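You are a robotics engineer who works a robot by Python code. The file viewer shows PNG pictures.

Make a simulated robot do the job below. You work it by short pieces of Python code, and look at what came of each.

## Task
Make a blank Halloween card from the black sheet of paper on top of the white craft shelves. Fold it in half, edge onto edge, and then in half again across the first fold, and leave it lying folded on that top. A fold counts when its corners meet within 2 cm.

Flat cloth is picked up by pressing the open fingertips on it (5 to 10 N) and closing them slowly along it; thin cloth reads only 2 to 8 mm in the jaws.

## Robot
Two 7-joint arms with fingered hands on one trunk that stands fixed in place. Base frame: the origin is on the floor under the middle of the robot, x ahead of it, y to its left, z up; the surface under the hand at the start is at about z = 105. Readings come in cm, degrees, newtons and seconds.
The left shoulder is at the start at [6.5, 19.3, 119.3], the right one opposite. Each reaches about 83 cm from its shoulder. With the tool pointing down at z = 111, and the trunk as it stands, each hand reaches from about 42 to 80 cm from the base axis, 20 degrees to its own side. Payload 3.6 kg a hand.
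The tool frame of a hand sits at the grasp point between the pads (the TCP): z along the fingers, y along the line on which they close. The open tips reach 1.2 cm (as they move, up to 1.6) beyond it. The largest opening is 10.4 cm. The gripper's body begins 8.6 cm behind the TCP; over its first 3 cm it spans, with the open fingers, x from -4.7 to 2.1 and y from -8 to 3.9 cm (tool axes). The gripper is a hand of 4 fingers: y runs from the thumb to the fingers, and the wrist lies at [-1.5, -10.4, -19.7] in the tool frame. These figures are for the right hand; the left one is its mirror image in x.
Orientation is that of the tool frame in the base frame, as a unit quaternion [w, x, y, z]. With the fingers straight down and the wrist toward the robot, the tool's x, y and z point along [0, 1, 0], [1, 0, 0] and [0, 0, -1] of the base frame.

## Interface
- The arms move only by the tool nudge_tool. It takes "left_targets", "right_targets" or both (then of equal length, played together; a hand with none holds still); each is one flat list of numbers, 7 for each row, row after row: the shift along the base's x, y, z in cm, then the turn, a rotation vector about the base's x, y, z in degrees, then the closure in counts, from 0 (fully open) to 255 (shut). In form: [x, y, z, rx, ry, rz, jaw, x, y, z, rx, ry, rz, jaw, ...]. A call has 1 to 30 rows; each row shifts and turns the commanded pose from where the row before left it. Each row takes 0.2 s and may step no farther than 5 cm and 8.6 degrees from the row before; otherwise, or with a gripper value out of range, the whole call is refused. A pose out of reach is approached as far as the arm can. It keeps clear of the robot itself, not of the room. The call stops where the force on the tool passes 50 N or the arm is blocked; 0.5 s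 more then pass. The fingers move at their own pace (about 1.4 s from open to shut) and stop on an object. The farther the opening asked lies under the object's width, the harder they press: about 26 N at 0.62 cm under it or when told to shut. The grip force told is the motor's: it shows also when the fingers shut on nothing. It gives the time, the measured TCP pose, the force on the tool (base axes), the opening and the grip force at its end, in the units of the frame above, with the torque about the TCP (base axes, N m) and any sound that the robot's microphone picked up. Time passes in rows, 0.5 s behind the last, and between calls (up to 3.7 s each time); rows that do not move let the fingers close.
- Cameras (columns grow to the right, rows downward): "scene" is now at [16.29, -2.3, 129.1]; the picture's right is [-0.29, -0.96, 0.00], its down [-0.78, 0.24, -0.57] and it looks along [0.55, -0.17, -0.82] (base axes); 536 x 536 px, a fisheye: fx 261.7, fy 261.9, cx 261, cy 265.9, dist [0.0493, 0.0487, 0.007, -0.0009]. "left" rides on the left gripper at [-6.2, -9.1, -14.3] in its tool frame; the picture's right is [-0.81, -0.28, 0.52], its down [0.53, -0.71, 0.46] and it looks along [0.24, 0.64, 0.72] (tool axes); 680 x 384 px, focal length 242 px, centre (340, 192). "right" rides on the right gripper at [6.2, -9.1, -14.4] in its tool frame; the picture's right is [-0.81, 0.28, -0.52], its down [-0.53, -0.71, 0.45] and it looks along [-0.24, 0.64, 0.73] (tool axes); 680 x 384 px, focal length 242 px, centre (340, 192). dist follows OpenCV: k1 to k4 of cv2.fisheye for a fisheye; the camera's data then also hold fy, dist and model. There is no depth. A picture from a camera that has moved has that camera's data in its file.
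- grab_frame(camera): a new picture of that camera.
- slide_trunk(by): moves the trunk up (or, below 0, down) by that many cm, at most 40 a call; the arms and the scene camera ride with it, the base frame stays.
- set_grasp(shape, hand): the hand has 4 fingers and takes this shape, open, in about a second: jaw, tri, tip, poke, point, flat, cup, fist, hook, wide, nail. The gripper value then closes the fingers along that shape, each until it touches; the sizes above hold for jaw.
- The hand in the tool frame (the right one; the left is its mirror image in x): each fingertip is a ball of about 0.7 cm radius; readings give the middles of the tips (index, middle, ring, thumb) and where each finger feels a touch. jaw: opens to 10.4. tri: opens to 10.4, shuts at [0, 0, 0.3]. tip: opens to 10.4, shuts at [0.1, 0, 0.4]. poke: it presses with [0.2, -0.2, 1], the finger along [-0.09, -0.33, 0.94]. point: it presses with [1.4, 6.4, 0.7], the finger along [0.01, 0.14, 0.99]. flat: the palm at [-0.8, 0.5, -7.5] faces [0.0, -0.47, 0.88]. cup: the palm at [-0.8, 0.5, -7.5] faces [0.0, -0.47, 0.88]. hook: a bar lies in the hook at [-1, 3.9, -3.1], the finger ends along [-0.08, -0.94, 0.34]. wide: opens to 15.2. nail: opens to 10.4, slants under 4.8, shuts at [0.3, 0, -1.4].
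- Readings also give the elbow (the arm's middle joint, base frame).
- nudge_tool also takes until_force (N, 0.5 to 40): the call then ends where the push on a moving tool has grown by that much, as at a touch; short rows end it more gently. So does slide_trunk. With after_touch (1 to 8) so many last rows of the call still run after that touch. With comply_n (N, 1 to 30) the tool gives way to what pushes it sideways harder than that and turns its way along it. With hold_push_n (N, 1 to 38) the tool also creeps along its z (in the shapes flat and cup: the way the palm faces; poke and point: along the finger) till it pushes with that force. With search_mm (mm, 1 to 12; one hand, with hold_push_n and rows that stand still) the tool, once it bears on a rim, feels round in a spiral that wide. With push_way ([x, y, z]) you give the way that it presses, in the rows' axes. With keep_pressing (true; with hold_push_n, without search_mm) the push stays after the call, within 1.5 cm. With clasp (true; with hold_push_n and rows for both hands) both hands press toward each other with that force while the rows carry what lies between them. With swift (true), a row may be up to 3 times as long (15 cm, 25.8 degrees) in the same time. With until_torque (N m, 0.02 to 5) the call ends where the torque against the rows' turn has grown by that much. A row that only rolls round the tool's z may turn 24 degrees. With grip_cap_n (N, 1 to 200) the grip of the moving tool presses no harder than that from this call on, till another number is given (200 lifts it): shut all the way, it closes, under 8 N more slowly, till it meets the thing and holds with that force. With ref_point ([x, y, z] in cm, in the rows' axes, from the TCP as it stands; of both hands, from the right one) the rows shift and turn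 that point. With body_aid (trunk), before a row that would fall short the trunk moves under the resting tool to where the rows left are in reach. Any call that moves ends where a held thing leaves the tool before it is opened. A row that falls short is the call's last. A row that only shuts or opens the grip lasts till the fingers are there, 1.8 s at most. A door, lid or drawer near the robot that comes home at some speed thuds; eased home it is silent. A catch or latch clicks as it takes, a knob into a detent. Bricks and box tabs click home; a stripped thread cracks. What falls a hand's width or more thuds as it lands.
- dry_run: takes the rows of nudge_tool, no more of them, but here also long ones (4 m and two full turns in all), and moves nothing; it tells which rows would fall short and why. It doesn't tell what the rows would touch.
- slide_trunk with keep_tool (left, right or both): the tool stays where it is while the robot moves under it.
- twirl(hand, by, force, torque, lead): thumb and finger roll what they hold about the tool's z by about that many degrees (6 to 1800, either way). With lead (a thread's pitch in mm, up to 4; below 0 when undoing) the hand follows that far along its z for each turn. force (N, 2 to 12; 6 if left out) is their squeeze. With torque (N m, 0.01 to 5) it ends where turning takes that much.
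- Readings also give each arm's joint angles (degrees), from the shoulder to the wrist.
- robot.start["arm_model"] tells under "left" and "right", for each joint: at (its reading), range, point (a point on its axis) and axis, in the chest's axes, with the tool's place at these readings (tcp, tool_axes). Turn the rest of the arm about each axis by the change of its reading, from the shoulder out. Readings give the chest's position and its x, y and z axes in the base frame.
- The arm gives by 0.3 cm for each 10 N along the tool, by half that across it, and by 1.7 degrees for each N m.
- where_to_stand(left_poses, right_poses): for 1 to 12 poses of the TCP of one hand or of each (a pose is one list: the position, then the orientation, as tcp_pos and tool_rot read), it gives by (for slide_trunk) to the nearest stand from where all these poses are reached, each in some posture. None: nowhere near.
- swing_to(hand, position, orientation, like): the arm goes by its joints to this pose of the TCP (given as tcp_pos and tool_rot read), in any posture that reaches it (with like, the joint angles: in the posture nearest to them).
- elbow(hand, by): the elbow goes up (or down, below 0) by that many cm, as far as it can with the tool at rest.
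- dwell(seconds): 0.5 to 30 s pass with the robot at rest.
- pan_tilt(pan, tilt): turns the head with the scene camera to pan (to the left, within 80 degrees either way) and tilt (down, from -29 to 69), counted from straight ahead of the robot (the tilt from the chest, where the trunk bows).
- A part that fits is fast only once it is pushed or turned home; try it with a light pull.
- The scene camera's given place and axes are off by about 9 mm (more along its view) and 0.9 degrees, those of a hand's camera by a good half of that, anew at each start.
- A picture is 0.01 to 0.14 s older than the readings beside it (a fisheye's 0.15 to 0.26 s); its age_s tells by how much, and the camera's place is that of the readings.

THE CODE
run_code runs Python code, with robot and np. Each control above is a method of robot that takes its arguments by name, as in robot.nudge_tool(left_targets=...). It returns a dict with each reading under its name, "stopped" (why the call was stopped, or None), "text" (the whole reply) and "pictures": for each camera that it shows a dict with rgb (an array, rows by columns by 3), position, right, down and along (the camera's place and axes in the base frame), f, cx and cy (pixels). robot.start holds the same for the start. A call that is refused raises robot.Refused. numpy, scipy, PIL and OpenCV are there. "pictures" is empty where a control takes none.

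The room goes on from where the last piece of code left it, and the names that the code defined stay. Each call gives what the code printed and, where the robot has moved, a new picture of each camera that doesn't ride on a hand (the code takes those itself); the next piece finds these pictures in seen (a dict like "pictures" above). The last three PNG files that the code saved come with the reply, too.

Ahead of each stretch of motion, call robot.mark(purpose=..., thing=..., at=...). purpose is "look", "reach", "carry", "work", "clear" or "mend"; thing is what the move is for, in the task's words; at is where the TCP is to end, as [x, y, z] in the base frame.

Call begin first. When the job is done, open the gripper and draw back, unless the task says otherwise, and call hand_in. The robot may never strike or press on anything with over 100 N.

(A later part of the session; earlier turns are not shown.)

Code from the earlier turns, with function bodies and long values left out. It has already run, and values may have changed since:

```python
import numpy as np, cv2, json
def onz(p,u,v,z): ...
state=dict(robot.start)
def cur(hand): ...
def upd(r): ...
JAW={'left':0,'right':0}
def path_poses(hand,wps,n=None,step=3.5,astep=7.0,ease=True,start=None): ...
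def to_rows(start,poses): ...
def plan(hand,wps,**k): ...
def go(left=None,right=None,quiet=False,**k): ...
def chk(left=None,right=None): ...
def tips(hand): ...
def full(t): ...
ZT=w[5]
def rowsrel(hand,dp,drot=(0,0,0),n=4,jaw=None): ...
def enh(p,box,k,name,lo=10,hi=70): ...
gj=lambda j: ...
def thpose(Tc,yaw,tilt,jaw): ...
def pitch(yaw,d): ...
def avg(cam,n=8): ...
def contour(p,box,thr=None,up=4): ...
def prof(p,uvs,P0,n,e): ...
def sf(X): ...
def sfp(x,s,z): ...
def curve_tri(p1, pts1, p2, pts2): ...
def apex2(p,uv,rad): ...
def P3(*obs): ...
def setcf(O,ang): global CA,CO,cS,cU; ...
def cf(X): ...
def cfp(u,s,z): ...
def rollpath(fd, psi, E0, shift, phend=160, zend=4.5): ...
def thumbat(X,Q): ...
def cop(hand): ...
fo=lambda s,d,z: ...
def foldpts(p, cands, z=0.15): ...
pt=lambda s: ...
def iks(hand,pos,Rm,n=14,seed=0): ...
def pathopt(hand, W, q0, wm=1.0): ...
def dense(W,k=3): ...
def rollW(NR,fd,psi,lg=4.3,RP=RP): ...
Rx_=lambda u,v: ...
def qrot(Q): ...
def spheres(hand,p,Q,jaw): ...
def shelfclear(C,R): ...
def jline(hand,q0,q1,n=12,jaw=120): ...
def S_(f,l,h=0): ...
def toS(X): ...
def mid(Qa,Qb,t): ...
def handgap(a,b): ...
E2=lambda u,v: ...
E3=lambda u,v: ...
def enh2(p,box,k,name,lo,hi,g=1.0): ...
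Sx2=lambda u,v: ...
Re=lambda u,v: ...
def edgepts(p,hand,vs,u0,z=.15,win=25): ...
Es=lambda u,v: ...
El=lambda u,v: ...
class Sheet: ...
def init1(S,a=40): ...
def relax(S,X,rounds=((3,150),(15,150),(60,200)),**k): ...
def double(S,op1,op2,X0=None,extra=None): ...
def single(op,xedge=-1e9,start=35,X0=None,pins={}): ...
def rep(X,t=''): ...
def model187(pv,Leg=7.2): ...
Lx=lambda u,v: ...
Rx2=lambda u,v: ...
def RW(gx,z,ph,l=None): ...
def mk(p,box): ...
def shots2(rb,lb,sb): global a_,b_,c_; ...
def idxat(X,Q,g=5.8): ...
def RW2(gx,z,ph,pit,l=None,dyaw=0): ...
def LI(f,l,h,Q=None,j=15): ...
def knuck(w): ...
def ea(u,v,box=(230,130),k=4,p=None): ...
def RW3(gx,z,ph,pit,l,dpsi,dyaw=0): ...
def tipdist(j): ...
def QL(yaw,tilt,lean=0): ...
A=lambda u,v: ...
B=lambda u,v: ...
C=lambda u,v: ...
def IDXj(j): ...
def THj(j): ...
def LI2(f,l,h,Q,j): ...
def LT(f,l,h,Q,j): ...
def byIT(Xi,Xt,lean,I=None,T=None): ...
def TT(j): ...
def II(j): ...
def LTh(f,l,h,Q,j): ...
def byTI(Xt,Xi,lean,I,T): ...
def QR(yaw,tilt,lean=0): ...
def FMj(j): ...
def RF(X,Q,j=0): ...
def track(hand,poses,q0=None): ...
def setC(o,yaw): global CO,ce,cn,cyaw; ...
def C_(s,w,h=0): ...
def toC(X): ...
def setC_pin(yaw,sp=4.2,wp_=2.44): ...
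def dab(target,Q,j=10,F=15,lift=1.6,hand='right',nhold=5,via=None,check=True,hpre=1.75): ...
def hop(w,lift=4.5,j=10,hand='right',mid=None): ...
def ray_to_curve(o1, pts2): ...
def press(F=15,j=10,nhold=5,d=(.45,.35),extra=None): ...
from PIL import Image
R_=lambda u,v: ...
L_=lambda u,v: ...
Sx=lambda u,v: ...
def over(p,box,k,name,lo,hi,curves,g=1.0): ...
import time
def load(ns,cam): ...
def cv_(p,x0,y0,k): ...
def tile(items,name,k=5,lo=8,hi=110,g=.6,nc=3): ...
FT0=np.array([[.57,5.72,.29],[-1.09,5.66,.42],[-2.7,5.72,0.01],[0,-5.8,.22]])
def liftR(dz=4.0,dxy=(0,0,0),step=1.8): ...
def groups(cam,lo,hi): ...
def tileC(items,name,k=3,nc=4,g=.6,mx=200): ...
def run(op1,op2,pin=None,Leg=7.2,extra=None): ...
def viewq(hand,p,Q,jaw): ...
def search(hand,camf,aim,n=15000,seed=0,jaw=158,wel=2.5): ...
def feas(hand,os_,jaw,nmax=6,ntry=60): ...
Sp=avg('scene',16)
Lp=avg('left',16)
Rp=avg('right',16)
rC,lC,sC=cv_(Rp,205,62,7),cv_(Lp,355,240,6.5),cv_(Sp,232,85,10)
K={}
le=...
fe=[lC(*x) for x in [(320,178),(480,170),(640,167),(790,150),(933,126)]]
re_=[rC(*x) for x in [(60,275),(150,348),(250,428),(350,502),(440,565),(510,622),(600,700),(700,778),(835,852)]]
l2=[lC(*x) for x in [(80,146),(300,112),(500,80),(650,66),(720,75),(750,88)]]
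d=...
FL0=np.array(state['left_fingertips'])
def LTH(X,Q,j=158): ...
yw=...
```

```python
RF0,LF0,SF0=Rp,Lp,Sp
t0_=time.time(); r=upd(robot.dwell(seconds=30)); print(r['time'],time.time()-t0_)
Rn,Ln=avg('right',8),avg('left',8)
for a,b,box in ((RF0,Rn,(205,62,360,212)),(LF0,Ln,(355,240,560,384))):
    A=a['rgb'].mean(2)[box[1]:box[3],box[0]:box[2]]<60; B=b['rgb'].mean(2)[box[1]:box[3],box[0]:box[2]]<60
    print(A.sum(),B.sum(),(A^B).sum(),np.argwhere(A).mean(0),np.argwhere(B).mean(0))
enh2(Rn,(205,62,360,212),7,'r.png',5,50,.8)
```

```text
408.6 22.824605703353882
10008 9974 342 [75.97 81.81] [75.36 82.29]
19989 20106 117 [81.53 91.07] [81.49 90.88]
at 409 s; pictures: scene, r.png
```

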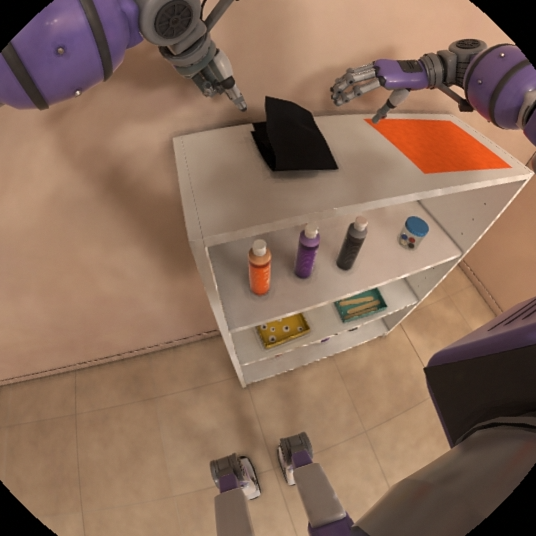

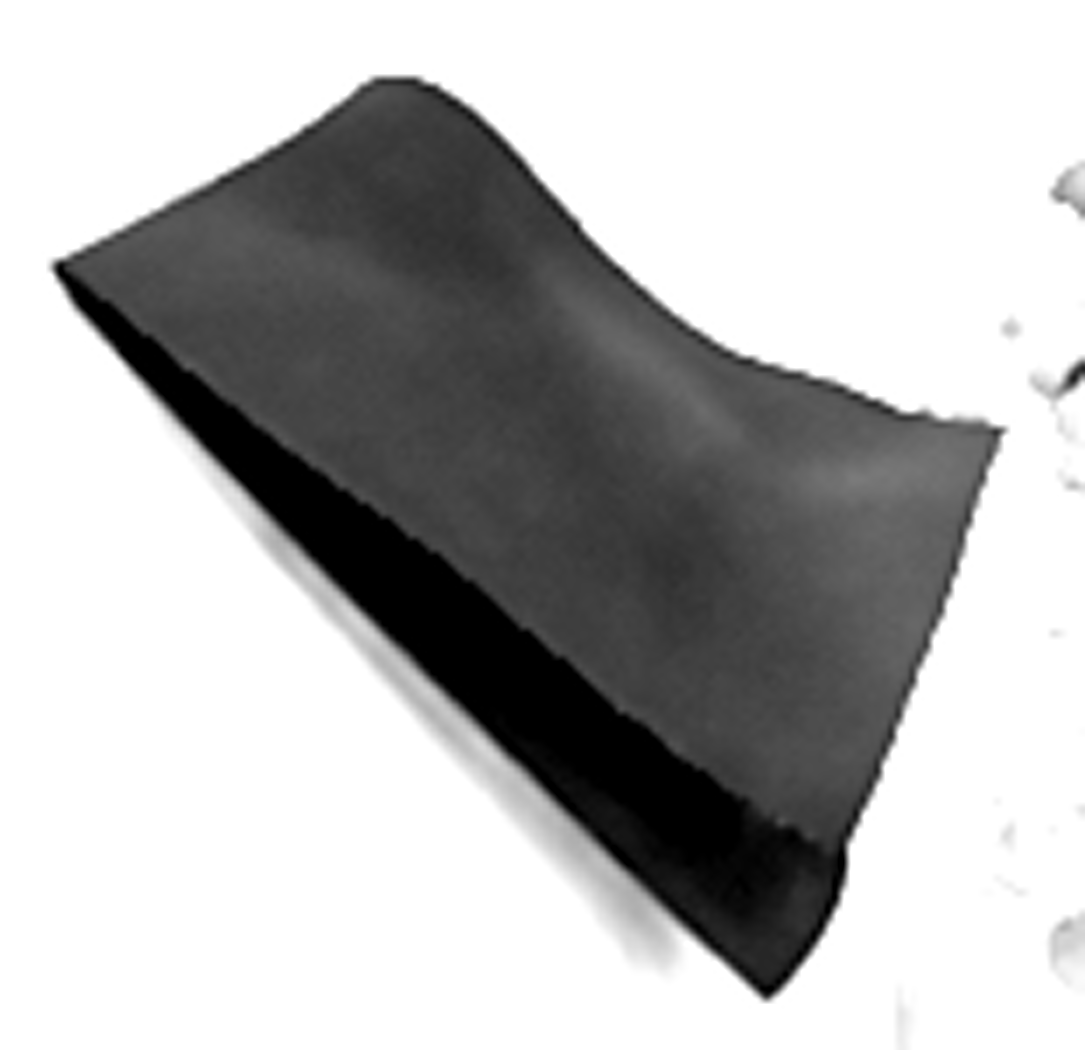

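```python
PK=np.array([-.2,-.2,1.0])
def LP(X,Q): return (np.array(X)-Q@PK,Q,0)
QP=QL(0,14,24)
wp_=LP(C_(13.5,10.1,.15),QP); wp0=LP(C_(13.4,9.7,5.5),QP); wpa=LP(C_(10,2.0,12.5),QL(3,8,27))
print(QP@np.array([.09,-.33,.94]))
stL,psL=path_poses('left',[wpa,wp0,wp_],step=3); print(len(psL),full(chk(left=to_rows(stL,psL))))
for yw in (96,102):
    Q=QR(yw,-6.5,-4.5); w0=RF(C_(8.3,11.2,5.0),Q,10); w=RF(C_(8.3,11.2,1.3),Q,10); wE=RF(C_(-2,11.2,1.2),Q,10)
    rows=plan('right',[w0,w,wE],step=2.4); C,R=spheres('right',*wE)
    print(yw,len(rows),full(chk(right=rows)),[toC(w[0]+Q@x) for x in FT0],handgap((*wp_[:2],255),w),handgap((*wp_[:2],255),w0),(C[:,0]+R).max())
```

```text
[-0.09 -0.32 -0.94]
13 every row is in reach
96 15 right hand would fall short: row 14, 15 (row 14: joint 2 at its end (1 is at the shoulder); short by 0.7 cm and 0.0 degrees; no clear posture reaches the last pose from here; it does with the tool turned by [3.0, -30.0, 3.0] degrees about the base axes; with b [array([ 9.95, 11.45,  1.23]), array([ 8.29, 11.29,  1.24]), array([ 6.75, 10.97,  1.77]), array([ 7.91, 22.72,  2.65])] (np.float64(0.1), (np.int64(1), np.int64(1))) (np.float64(1.2), (np.int64(2), np.int64(1))) 69.53349550501444
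102 15 right hand would fall short: row 14, 15 (row 14: joint 2 at its end (1 is at the shoulder); short by 2.1 cm and 0.0 degrees; no clear posture reaches the last pose from here; it does with the tool turned by [6.0, -29.0, 3.0] degrees about the base axes; with b [array([ 9.92, 11.62,  1.23]), array([ 8.28, 11.29,  1.24]), array([ 6.78, 10.81,  1.77]), array([ 6.71, 22.61,  2.65])] (np.float64(0.3), (np.int64(1), np.int64(1))) (np.float64(1.3), (np.int64(2), np.int64(1))) 70.97888026702395
at 409 s; pictures: scene
```

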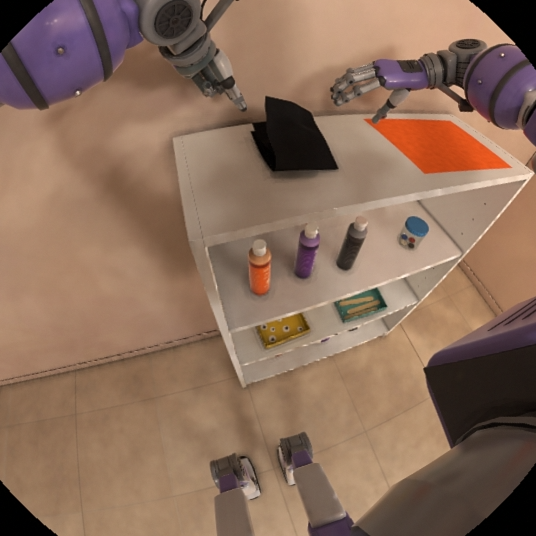

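```python
QP=QL(0,20,24)
wp_=LP(C_(13.5,10.1,1.3),QP); wp0=LP(C_(13.4,9.7,5.5),QP); wpa=LP(C_(9.5,2.0,12.5),QL(3,10,27))
robot.mark(purpose='reach',thing='black sheet of paper',at=list(wp_[0]))
r=upd(robot.set_grasp(shape='poke',hand='left')); JAW['left']=0
print(r['time'],state['left_fingertips'],[toC(x) for x in tips('left')])
FP=np.array(state['left_fingertips'])
stL,psL=path_poses('left',[wpa,wp0,wp_],step=3); rows=to_rows(stL,psL)
print(len(rows),full(chk(left=rows+[[0,0,-1.2,0,0,0,0],[-4,0,0,0,0,0,0]])))
for x in psL: print([toC(x[0]+x[1]@f).round(1).tolist() for f in FP])
```

```text
410.2 [[-0.16, 0.4, 0.42], [0.94, -0.31, -4.3], [2.5, -0.65, -5.29], [-1.12, 0.04, -3.88]] [array([ 0.22, -2.28,  8.04]), array([ 1.42, -5.46, 11.57]), array([ 2.01, -7.24, 11.65]), array([ 0.83, -3.52, 12.24])]
12 every row is in reach
[[1.8, -1.9, 9.4], [3.0, -5.1, 13.0], [3.6, -6.9, 13.0], [2.4, -3.1, 13.6]]
[[3.6, -1.4, 10.8], [4.9, -4.5, 14.4], [5.6, -6.3, 14.4], [4.4, -2.6, 15.0]]
[[5.5, -0.6, 12.0], [7.0, -3.7, 15.5], [7.6, -5.4, 15.6], [6.4, -1.7, 16.2]]
[[7.3, 0.3, 12.8], [8.9, -2.6, 16.3], [9.6, -4.4, 16.4], [8.3, -0.7, 16.9]]
[[8.8, 1.4, 13.1], [10.6, -1.4, 16.6], [11.3, -3.2, 16.7], [10.0, 0.5, 17.2]]
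[[10.2, 3.0, 12.6], [12.1, 0.2, 16.2], [12.8, -1.6, 16.3], [11.5, 2.2, 16.8]]
[[11.4, 5.3, 11.2], [13.4, 2.5, 14.7], [14.1, 0.8, 14.8], [12.9, 4.5, 15.3]]
[[12.4, 7.4, 9.3], [14.5, 4.7, 12.8], [15.2, 3.0, 12.9], [14.0, 6.7, 13.4]]
[[12.9, 8.9, 7.3], [15.2, 6.3, 10.7], [15.9, 4.5, 10.8], [14.7, 8.2, 11.3]]
[[13.1, 9.5, 5.5], [15.4, 6.8, 8.9], [16.2, 5.1, 9.0], [14.9, 8.8, 9.4]]
[[13.1, 9.7, 3.6], [15.5, 7.0, 7.0], [16.2, 5.3, 7.1], [15.0, 9.0, 7.6]]
[[13.2, 9.8, 2.0], [15.5, 7.1, 5.4], [16.2, 5.4, 5.5], [15.0, 9.1, 5.9]]
at 410 s; pictures: scene
```

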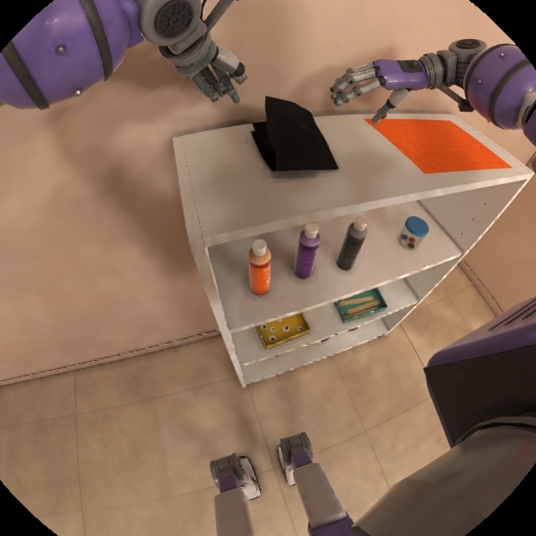

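```python
def LP(X,Q): return (np.array(X)-Q@np.array([-.16,.4,.42]),Q,0)
wp_=LP(C_(13.5,10.2,1.9),QP); wp0=LP(C_(13.4,9.9,5.5),QP); wpa=LP(C_(9.2,1.8,12.0),QL(3,10,27))
stL,psL=path_poses('left',[wpa,wp0,wp_],step=3); rows=to_rows(stL,psL)
robot.mark(purpose='reach',thing='black sheet of paper',at=list(wp_[0]-[0,0,.7]))
go(left=rows,quiet=True)
r=go(left=[[0,0,-.45,0,0,0,0],[0,0,-.35,0,0,0,0]]+[[0,0,0,0,0,0,0]]*2,hold_push_n=6,push_way=[0,0,-1],keep_pressing=True)
print([toC(x) for x in tips('left')],toC(cop('left')))
Sp=avg('scene',4);Lp=avg('left',4);Rp=avg('right',8)
enh2(Rp,(190,40,360,212),6,'r.png',5,70,.7)
im=(np.clip(Lp['rgb']/200,0,1)**.6*255).astype(np.uint8); Image.fromarray(im).resize((1360,768),Image.LANCZOS).save('l.png')
```

```text
t 414.6 stopped None
  left [48.45, -24.27, 105.89] [0.268, 0.655, 0.706, -0.024] F [2.2, -1.0, 6.4] gap 0.0 0.2 q [125.4, -9.0, -96.1, 97.7, -143.2, 86.6, -54.1]
   > left_mean force: [0.73, -0.08, 7.91]
   > right_mean force: [0.01, 0.1, 0.3]
   > left joints allow a turn about the tool's z of: [160.0, -50.0]
[array([13.77, 10.14,  0.94]), array([15.97,  7.4 ,  4.67]), array([16.67,  5.66,  4.63]), array([15.74,  8.96,  4.76])] [13.7   9.69  0.2 ]
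at 415 s; pictures: scene, r.png, l.png
```

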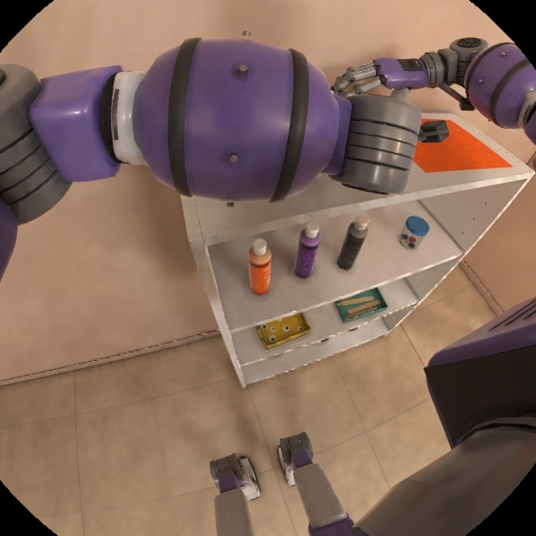

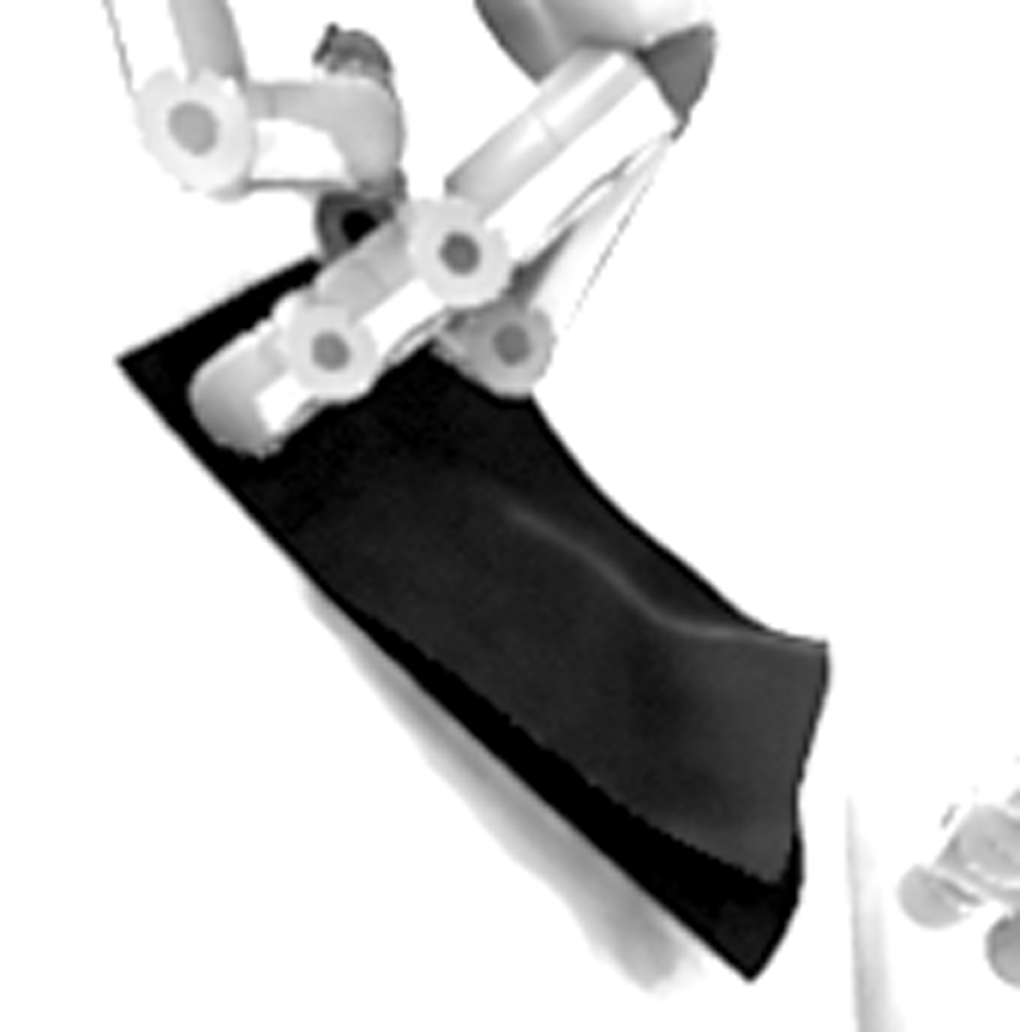

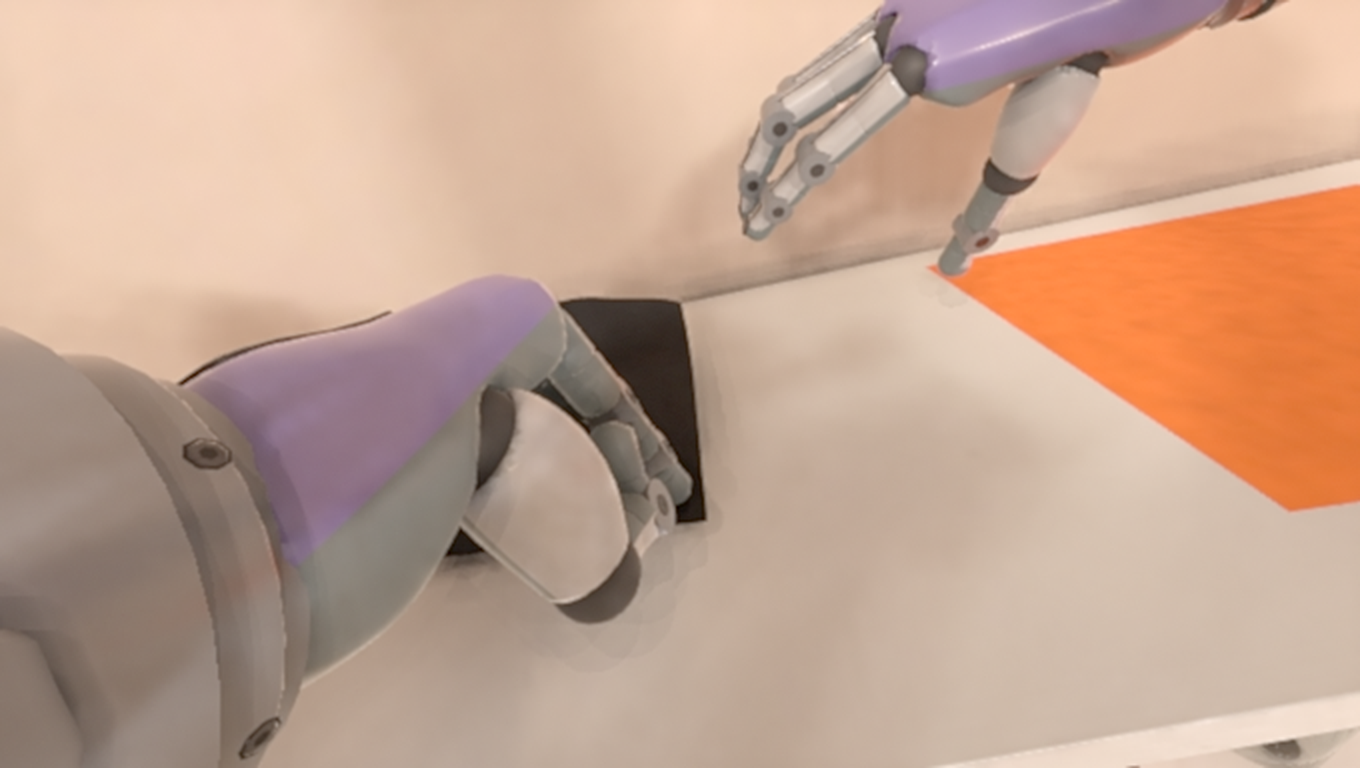

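```python
rD=cv_(Rp,190,40,6); lD=cv_(Lp,0,0,2)
for nm,o in dict(apex=(rD(116,360),lD(707,520)),tFR=(rD(782,888),lD(681,302))).items():
    X,e=P3(*o); K[nm]=X; print(nm,toC(X),e)
print('len',np.linalg.norm(K['apex']-K['tFR']),[ (toC(onz(*rD(752,982),ZT+h)),np.linalg.norm(onz(*rD(752,982),ZT+h)-K['apex']).round(2)) for h in (1.5,2,2.5,3)])
Qs=QR(88,-6.5,-4.5)
wh=RF(np.array([50.5,-28.5,ZT+6.0]),Qs,10)
stR,psR=path_poses('right',[wh],step=2.4,astep=6); n=len(psR)
rowsL=rowsrel('left',[-4,0,0],n=n); rowsR=to_rows(stR,psR)
pl,Ql=cur('left')
print(n,full(chk(left=rowsL,right=rowsR)),handgap((pl+[-4,0,0],Ql,255),wh),min(shelfclear(*spheres('right',*x))[0] for x in psR))
```

```text
apex [15.18 10.99  0.12] [0.05, 0.05]
tFR [ 2.07 11.3   3.5 ] [0.01, 0.01]
len 13.538764405895087 [(array([ 0.18, 10.56,  1.5 ]), np.float64(15.07)), (array([ 0.85, 11.73,  2.  ]), np.float64(14.47)), (array([ 1.52, 12.91,  2.5 ]), np.float64(14.0)), (array([ 2.19, 14.09,  3.  ]), np.float64(13.66))]
9 every row is in reach (np.float64(3.9), (np.int64(2), np.int64(1))) 2.3310982136101446
at 415 s; pictures: scene
```

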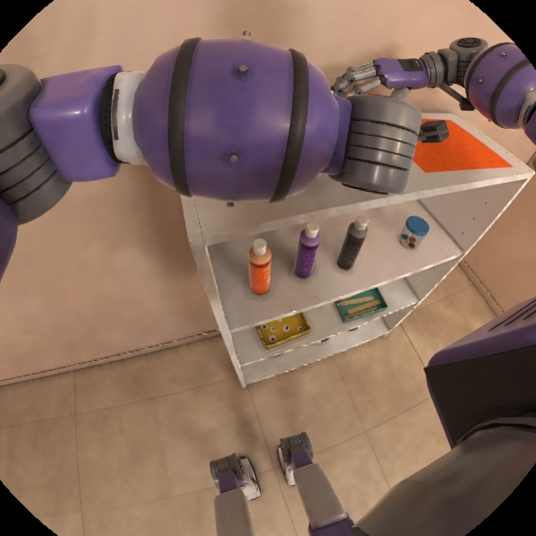

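```python
robot.mark(purpose='work',thing='black sheet of paper',at=list(pl+[-4,0,0]))
go(left=rowsL,right=rowsR)
Lp=avg('left',6);Rp=avg('right',8)
enh2(Rp,(200,60,430,260),5,'r.png',5,90,.7)
enh2(Lp,(250,110,470,290),5.5,'l.png',2,70,.7)
```

```text
t 417.7 stopped None
  left [44.38, -24.07, 105.85] [0.267, 0.654, 0.707, -0.024] F [0.8, 0.3, 6.5] gap 0.0 0.1 q [122.5, -10.5, -94.0, 103.5, -145.0, 94.5, -52.0]
  right [48.89, -34.04, 111.82] [0.039, 0.019, 0.997, -0.058] F [-0.7, -0.4, -0.7] gap 9.51 0.0 q [-29.7, 115.6, 67.4, 80.0, 130.5, -87.5, -73.3]
   > left joints allow a turn about the tool's z of: [170.0, -50.0]
   > right joints allow a turn about the tool's z of: [230.0, -80.0]
at 418 s; pictures: scene, r.png, l.png
```

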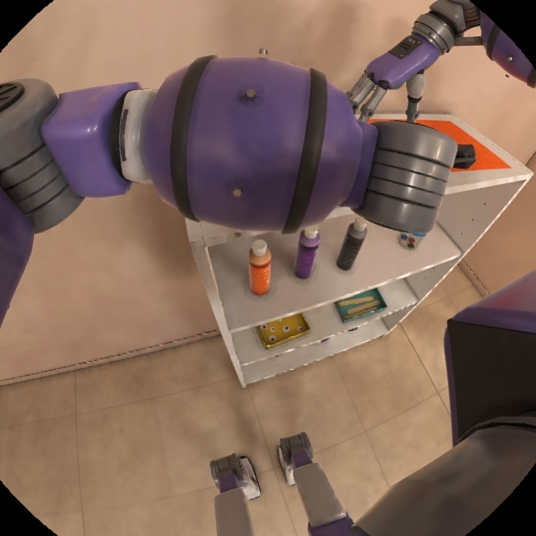

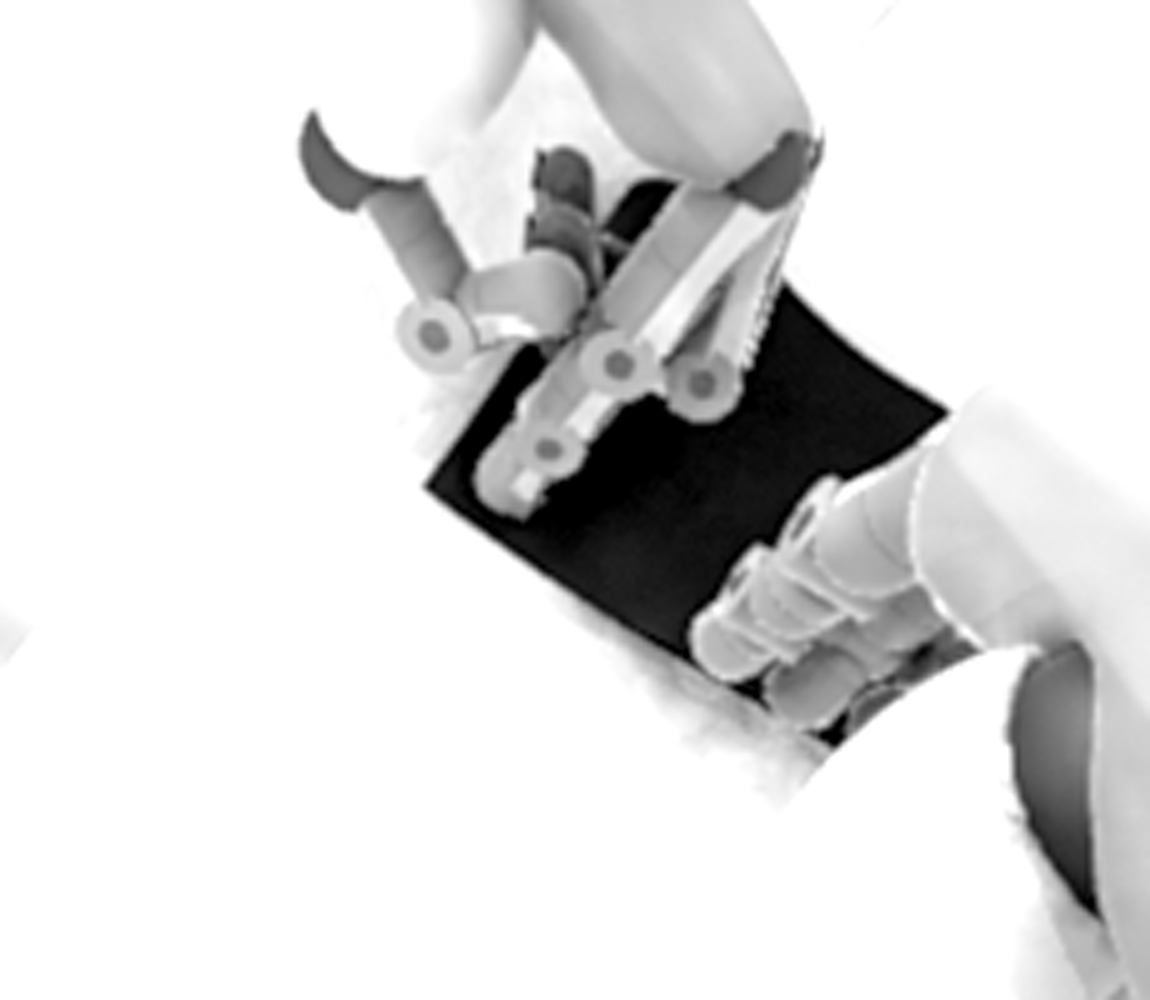

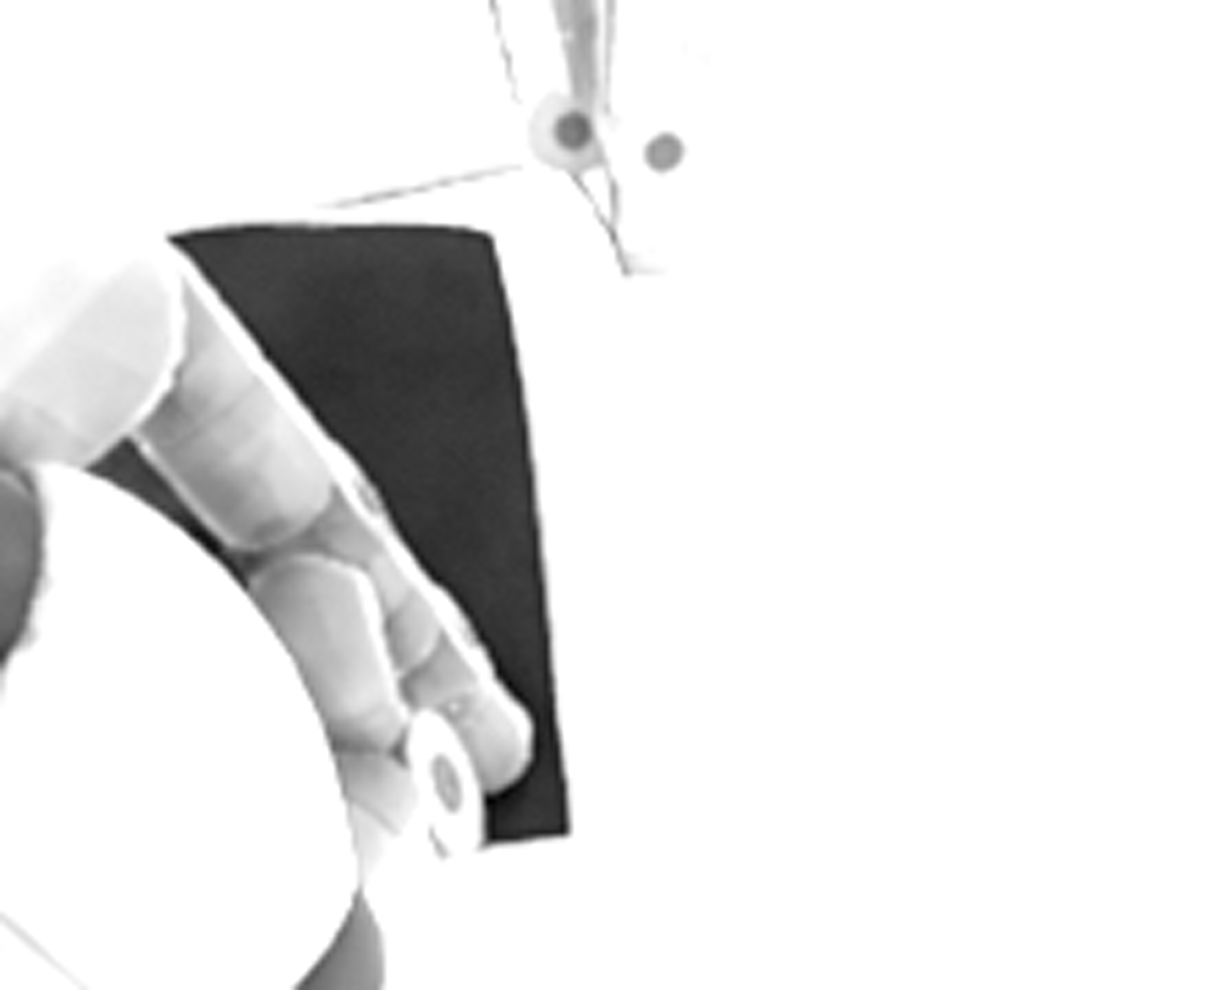

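```python
rD=cv_(Rp,200,60,5); lD=cv_(Lp,250,110,5.5)
X,e=P3(rD(423,486),lD(570,834)); K['apex']=X; print('apex',X,e)
le=[rD(*x) for x in [(423,486),(500,541),(600,606),(690,660),(765,707),(832,748),(900,790)]]
EE=[]
for x in [(560,750),(550,640),(540,540),(528,430),(515,340)]:
    X,d=ray_to_curve(lD(*x),le); EE.append(X); print(X,(X[2]-ZT).round(2),d)
print([onz(*lD(492,234),ZT+h) for h in (3,3.5,4)])
d=EE[3]-K['apex']; print(np.degrees(np.arctan2(d[1],d[0])), tips('left')[0])
```

```text
apex [ 43.2  -25.25 104.7 ] [0.01, 0.01]
[ 44.82 -25.3  104.69] -0.08 0.01
[ 46.99 -25.44 104.95] 0.18 0.01
[ 49.19 -25.58 105.33] 0.56 0.05
[ 52.13 -25.74 105.79] 1.02 0.03
[ 55.14 -25.84 106.19] 1.42 0.02
[array([ 57.11, -25.82, 107.77]), array([ 55.86, -25.82, 108.27]), array([ 54.6 , -25.83, 108.77])]
-3.1445548233209313 [ 44.36 -24.4  105.68]
at 418 s; pictures: none, as the robot has not moved
```

```python
setC([0,0,ZT],-3.5); o_=np.r_[K['apex'][:2],ZT]+ce*15.1+cn*11.1; setC(o_,-3.5); print(toC(K['apex']),[toC(x) for x in EE])
QS=QR(103,-6.5,-4.5)
w0=RF(C_(8.6,11.1,3.6),QS,10); w=RF(C_(8.6,11.02,1.6),QS,10); wE=RF(C_(-1.9,11.1,1.1),QS,10)
st,ps=path_poses('right',[w0,w],step=1.6); rows=to_rows(st,ps)
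print(len(rows),full(chk(right=rows+[list(wE[0]-w[0])+[0,0,0,10]])),[toC(w[0]+QS@x) for x in FT0],(spheres('right',*wE)[0][:,0]+spheres('right',*wE)[1]).max(),min(handgap((*cur('left'),255),x)[0] for x in ps))
```

```text
[15.1  11.1  -0.07] [array([13.48, 11.05, -0.08]), array([11.31, 11.06,  0.18]), array([ 9.1 , 11.06,  0.56]), array([ 6.16, 11.04,  1.02]), array([ 3.15, 10.96,  1.42])]
6 every row is in reach [array([10.2 , 11.51,  1.53]), array([ 8.58, 11.11,  1.54]), array([ 7.1 , 10.56,  2.07]), array([ 6.51, 22.35,  2.95])] 66.99235060477173 0.3
at 418 s; pictures: scene
```

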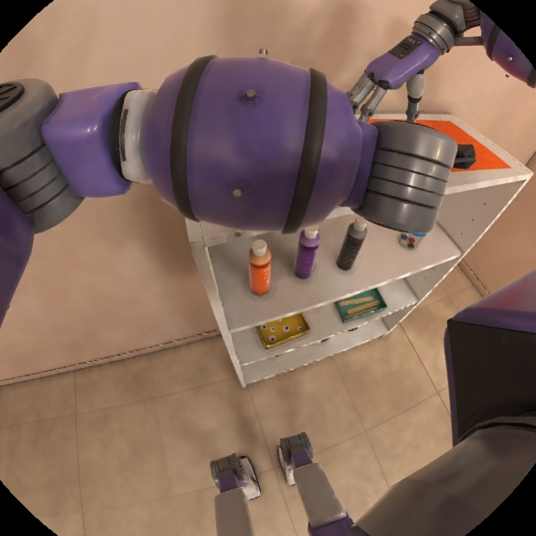

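```python
robot.mark(purpose='work',thing='black sheet of paper',at=list(cur('left')[0]))
r=go(left=[[0,0,-.25,0,0,0,0],[0,0,-.15,0,0,0,0]]+[[0,0,0,0,0,0,0]]*2,hold_push_n=20,push_way=[0,0,-1],keep_pressing=True,quiet=True)
print(r['time'],state['left_mean force'],[toC(x) for x in tips('left')],toC(cop('left')))
w0=RF(C_(8.6,11.0,3.6),QS,10); w=RF(C_(8.6,10.92,1.6),QS,10)
st,ps=path_poses('right',[w0,w],step=1.6); rows=to_rows(st,ps)
robot.mark(purpose='work',thing='black sheet of paper',at=list(wE[0]))
go(right=rows,quiet=True)
dv=C_(-5.0,.05,0)-C_(0,0,0)
rows=[[0,0,-.45,0,0,0,10],[0,0,-.35,0,0,0,10],[0,0,0,0,0,0,10]]+[list(dv/12)+[0,0,0,10]]*12
r=go(right=rows,hold_push_n=12,push_way=[0,0,-1],keep_pressing=True,quiet=True)
print(r['time'],r['stopped'],state['right_contact_force'],state['left_contact_force'],[toC(x) for x in tips('right')],toC(tips('left')[0]),toC(cop('right')))
Lp=avg('left',6);Rp=avg('right',8)
enh2(Rp,(170,30,430,260),4.4,'r.png',5,120,.7)
enh2(Lp,(250,110,470,290),5.5,'l.png',2,120,.7)
```

```text
418.9 [-0.11, -0.45, 21.42] [array([13.91, 10.16,  0.92]), array([16.06,  7.49,  4.59]), array([16.8 ,  5.76,  4.53]), array([15.78,  9.03,  4.69])] [13.63  9.83  0.2 ]
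424.7 None [-2.5, 2.1, 11.7] [5.7, -0.2, 21.4] [array([ 5.15, 11.29,  0.98]), array([ 2.85, 11.25,  1.02]), array([ 1.9 , 10.16,  1.51]), array([ 1.22, 22.07,  2.06])] [13.38  9.97  1.01] [ 3.65 11.29  0.2 ]
at 425 s; pictures: scene, r.png, l.png
```

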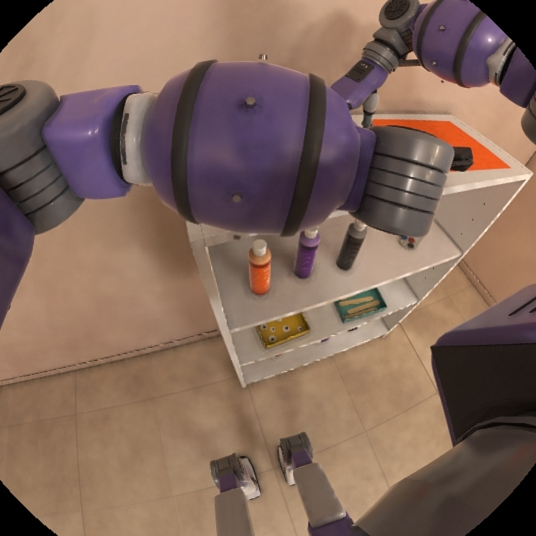

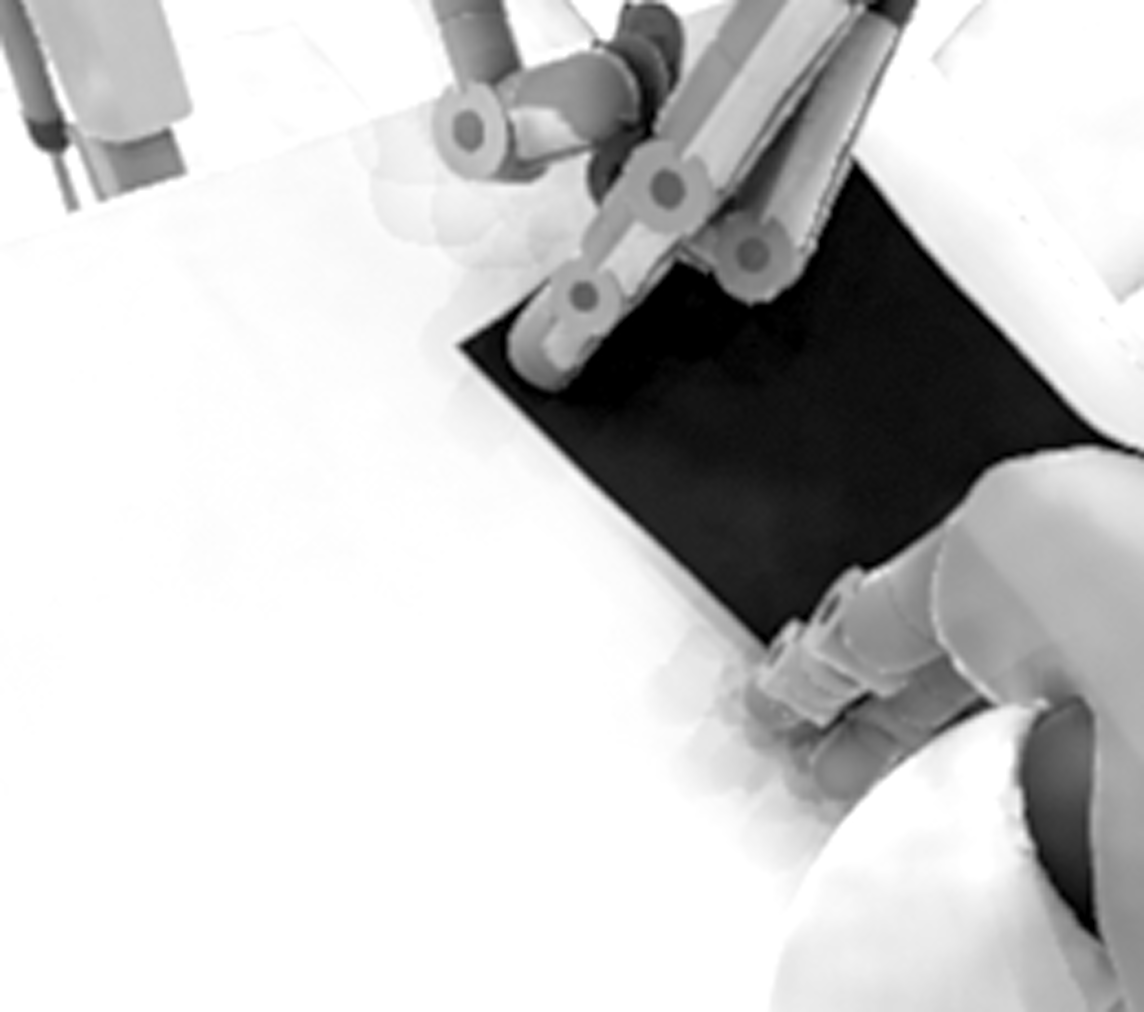

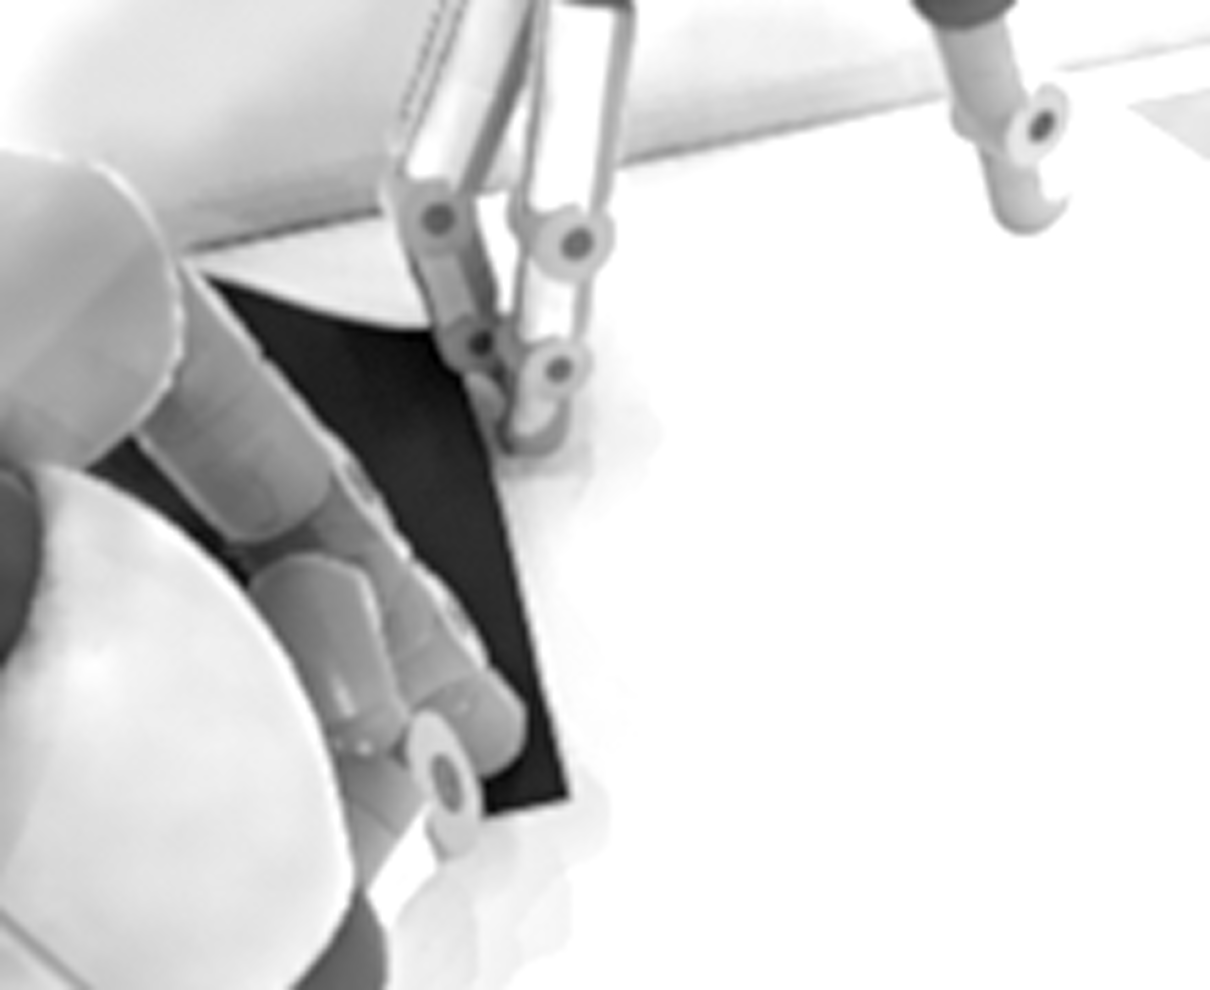

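```python
rD=cv_(Rp,170,30,4.4); lD=cv_(Lp,250,110,5.5)
X,e=P3(rD(455,346),lD(569,798)); print('apex',toC(X),e)
le=[rD(*x) for x in [(455,346),(560,452),(660,545),(765,644),(860,735)]]
for x in [(552,720),(532,630),(513,550),(495,475),(480,420),(462,372)]:
    X,d=ray_to_curve(lD(*x),le); print(toC(X),d)
print(state['right_fingertips'])
enh2(Lp,(300,140,390,215),12,'l.png',2,110,.7)
enh2(Rp,(310,140,410,230),10,'r.png',5,110,.7)
```

```text
apex [14.45 11.17 -0.09] [0.07, 0.07]
[12.67 10.94 -0.18] 0.07
[10.57 10.72 -0.08] 0.01
[ 8.41 10.48  0.06] 0.08
[ 6.04 10.21  0.22] 0.05
[3.88 9.93 0.28] 0.03
[2.81 9.66 0.9 ] 5.62
[[0.66, 5.71, 0.27], [-1.54, 5.08, 0.46], [-2.81, 5.8, 0.0], [0.01, -5.8, 0.25]]
at 425 s; pictures: l.png, r.png
```

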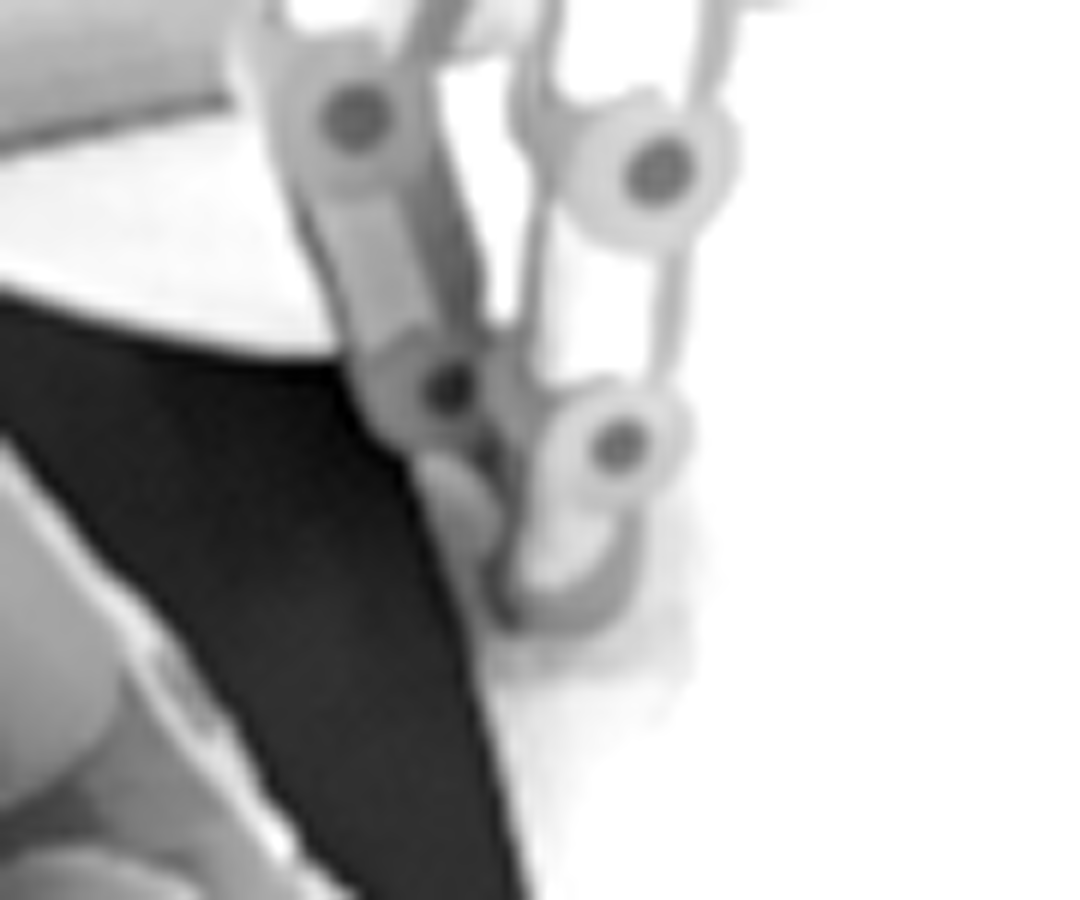

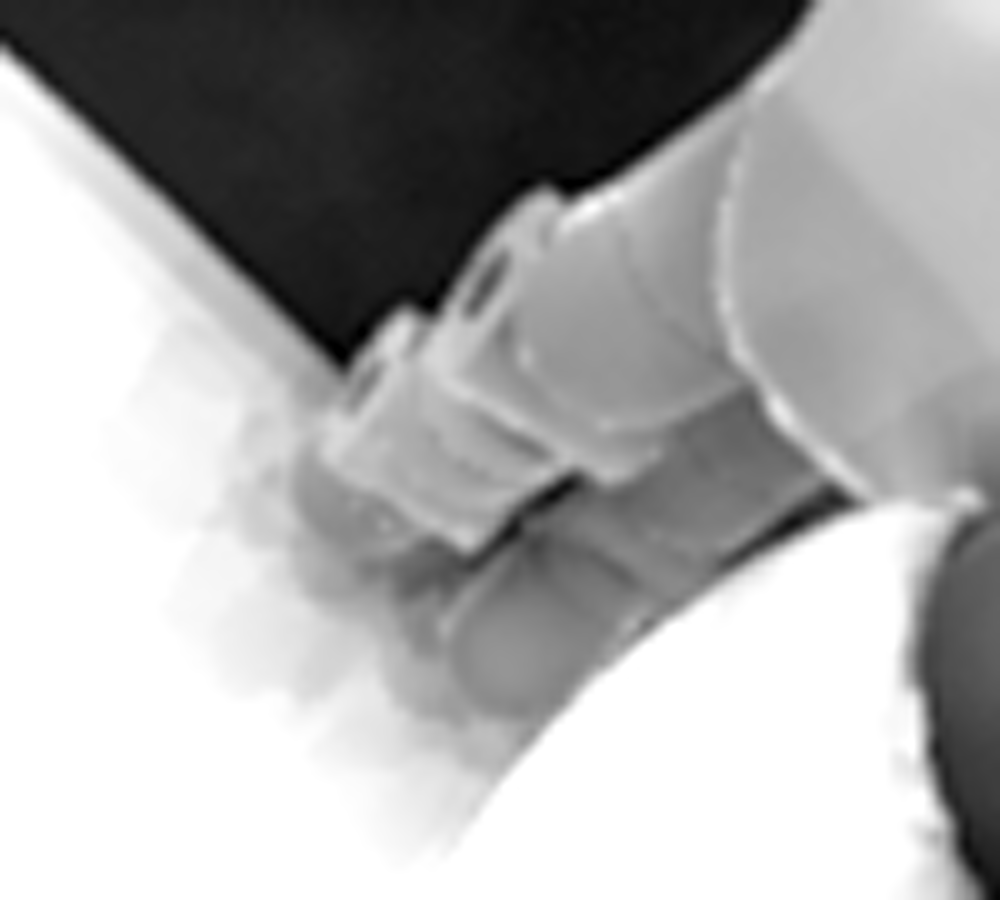

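```python
rows=liftR(5.0,dxy=(0,0,0))
robot.mark(purpose='work',thing='black sheet of paper',at=list(cur('right')[0]+[0,0,5]))
go(right=rows)
print([toC(x) for x in tips('right')],state['left_contact_force'],toC(tips('left')[0]))
Lp=avg('left',8);Rp=avg('right',8)
enh2(Rp,(170,30,430,260),4.4,'r.png',5,70,.7)
enh2(Lp,(250,110,470,290),5.5,'l.png',2,70,.7)
```

```text
t 426.5 stopped None
  right [55.3, -31.74, 111.24] [0.045, -0.112, 0.991, -0.052] F [0.7, -0.6, 0.1] gap 9.67 0.0 q [-38.7, 133.9, 68.0, 54.3, 136.8, -96.0, -94.8]
   > right joints allow a turn about the tool's z of: [210.0, -20.0]
[array([ 4.81, 11.6 ,  5.5 ]), array([ 3.08, 11.06,  5.54]), array([ 1.7 , 10.49,  6.  ]), array([ 1.01, 22.4 ,  6.88])] [3.8, -2.3, 22.2] [14.17 10.27  1.  ]
at 426 s; pictures: scene, r.png, l.png
```

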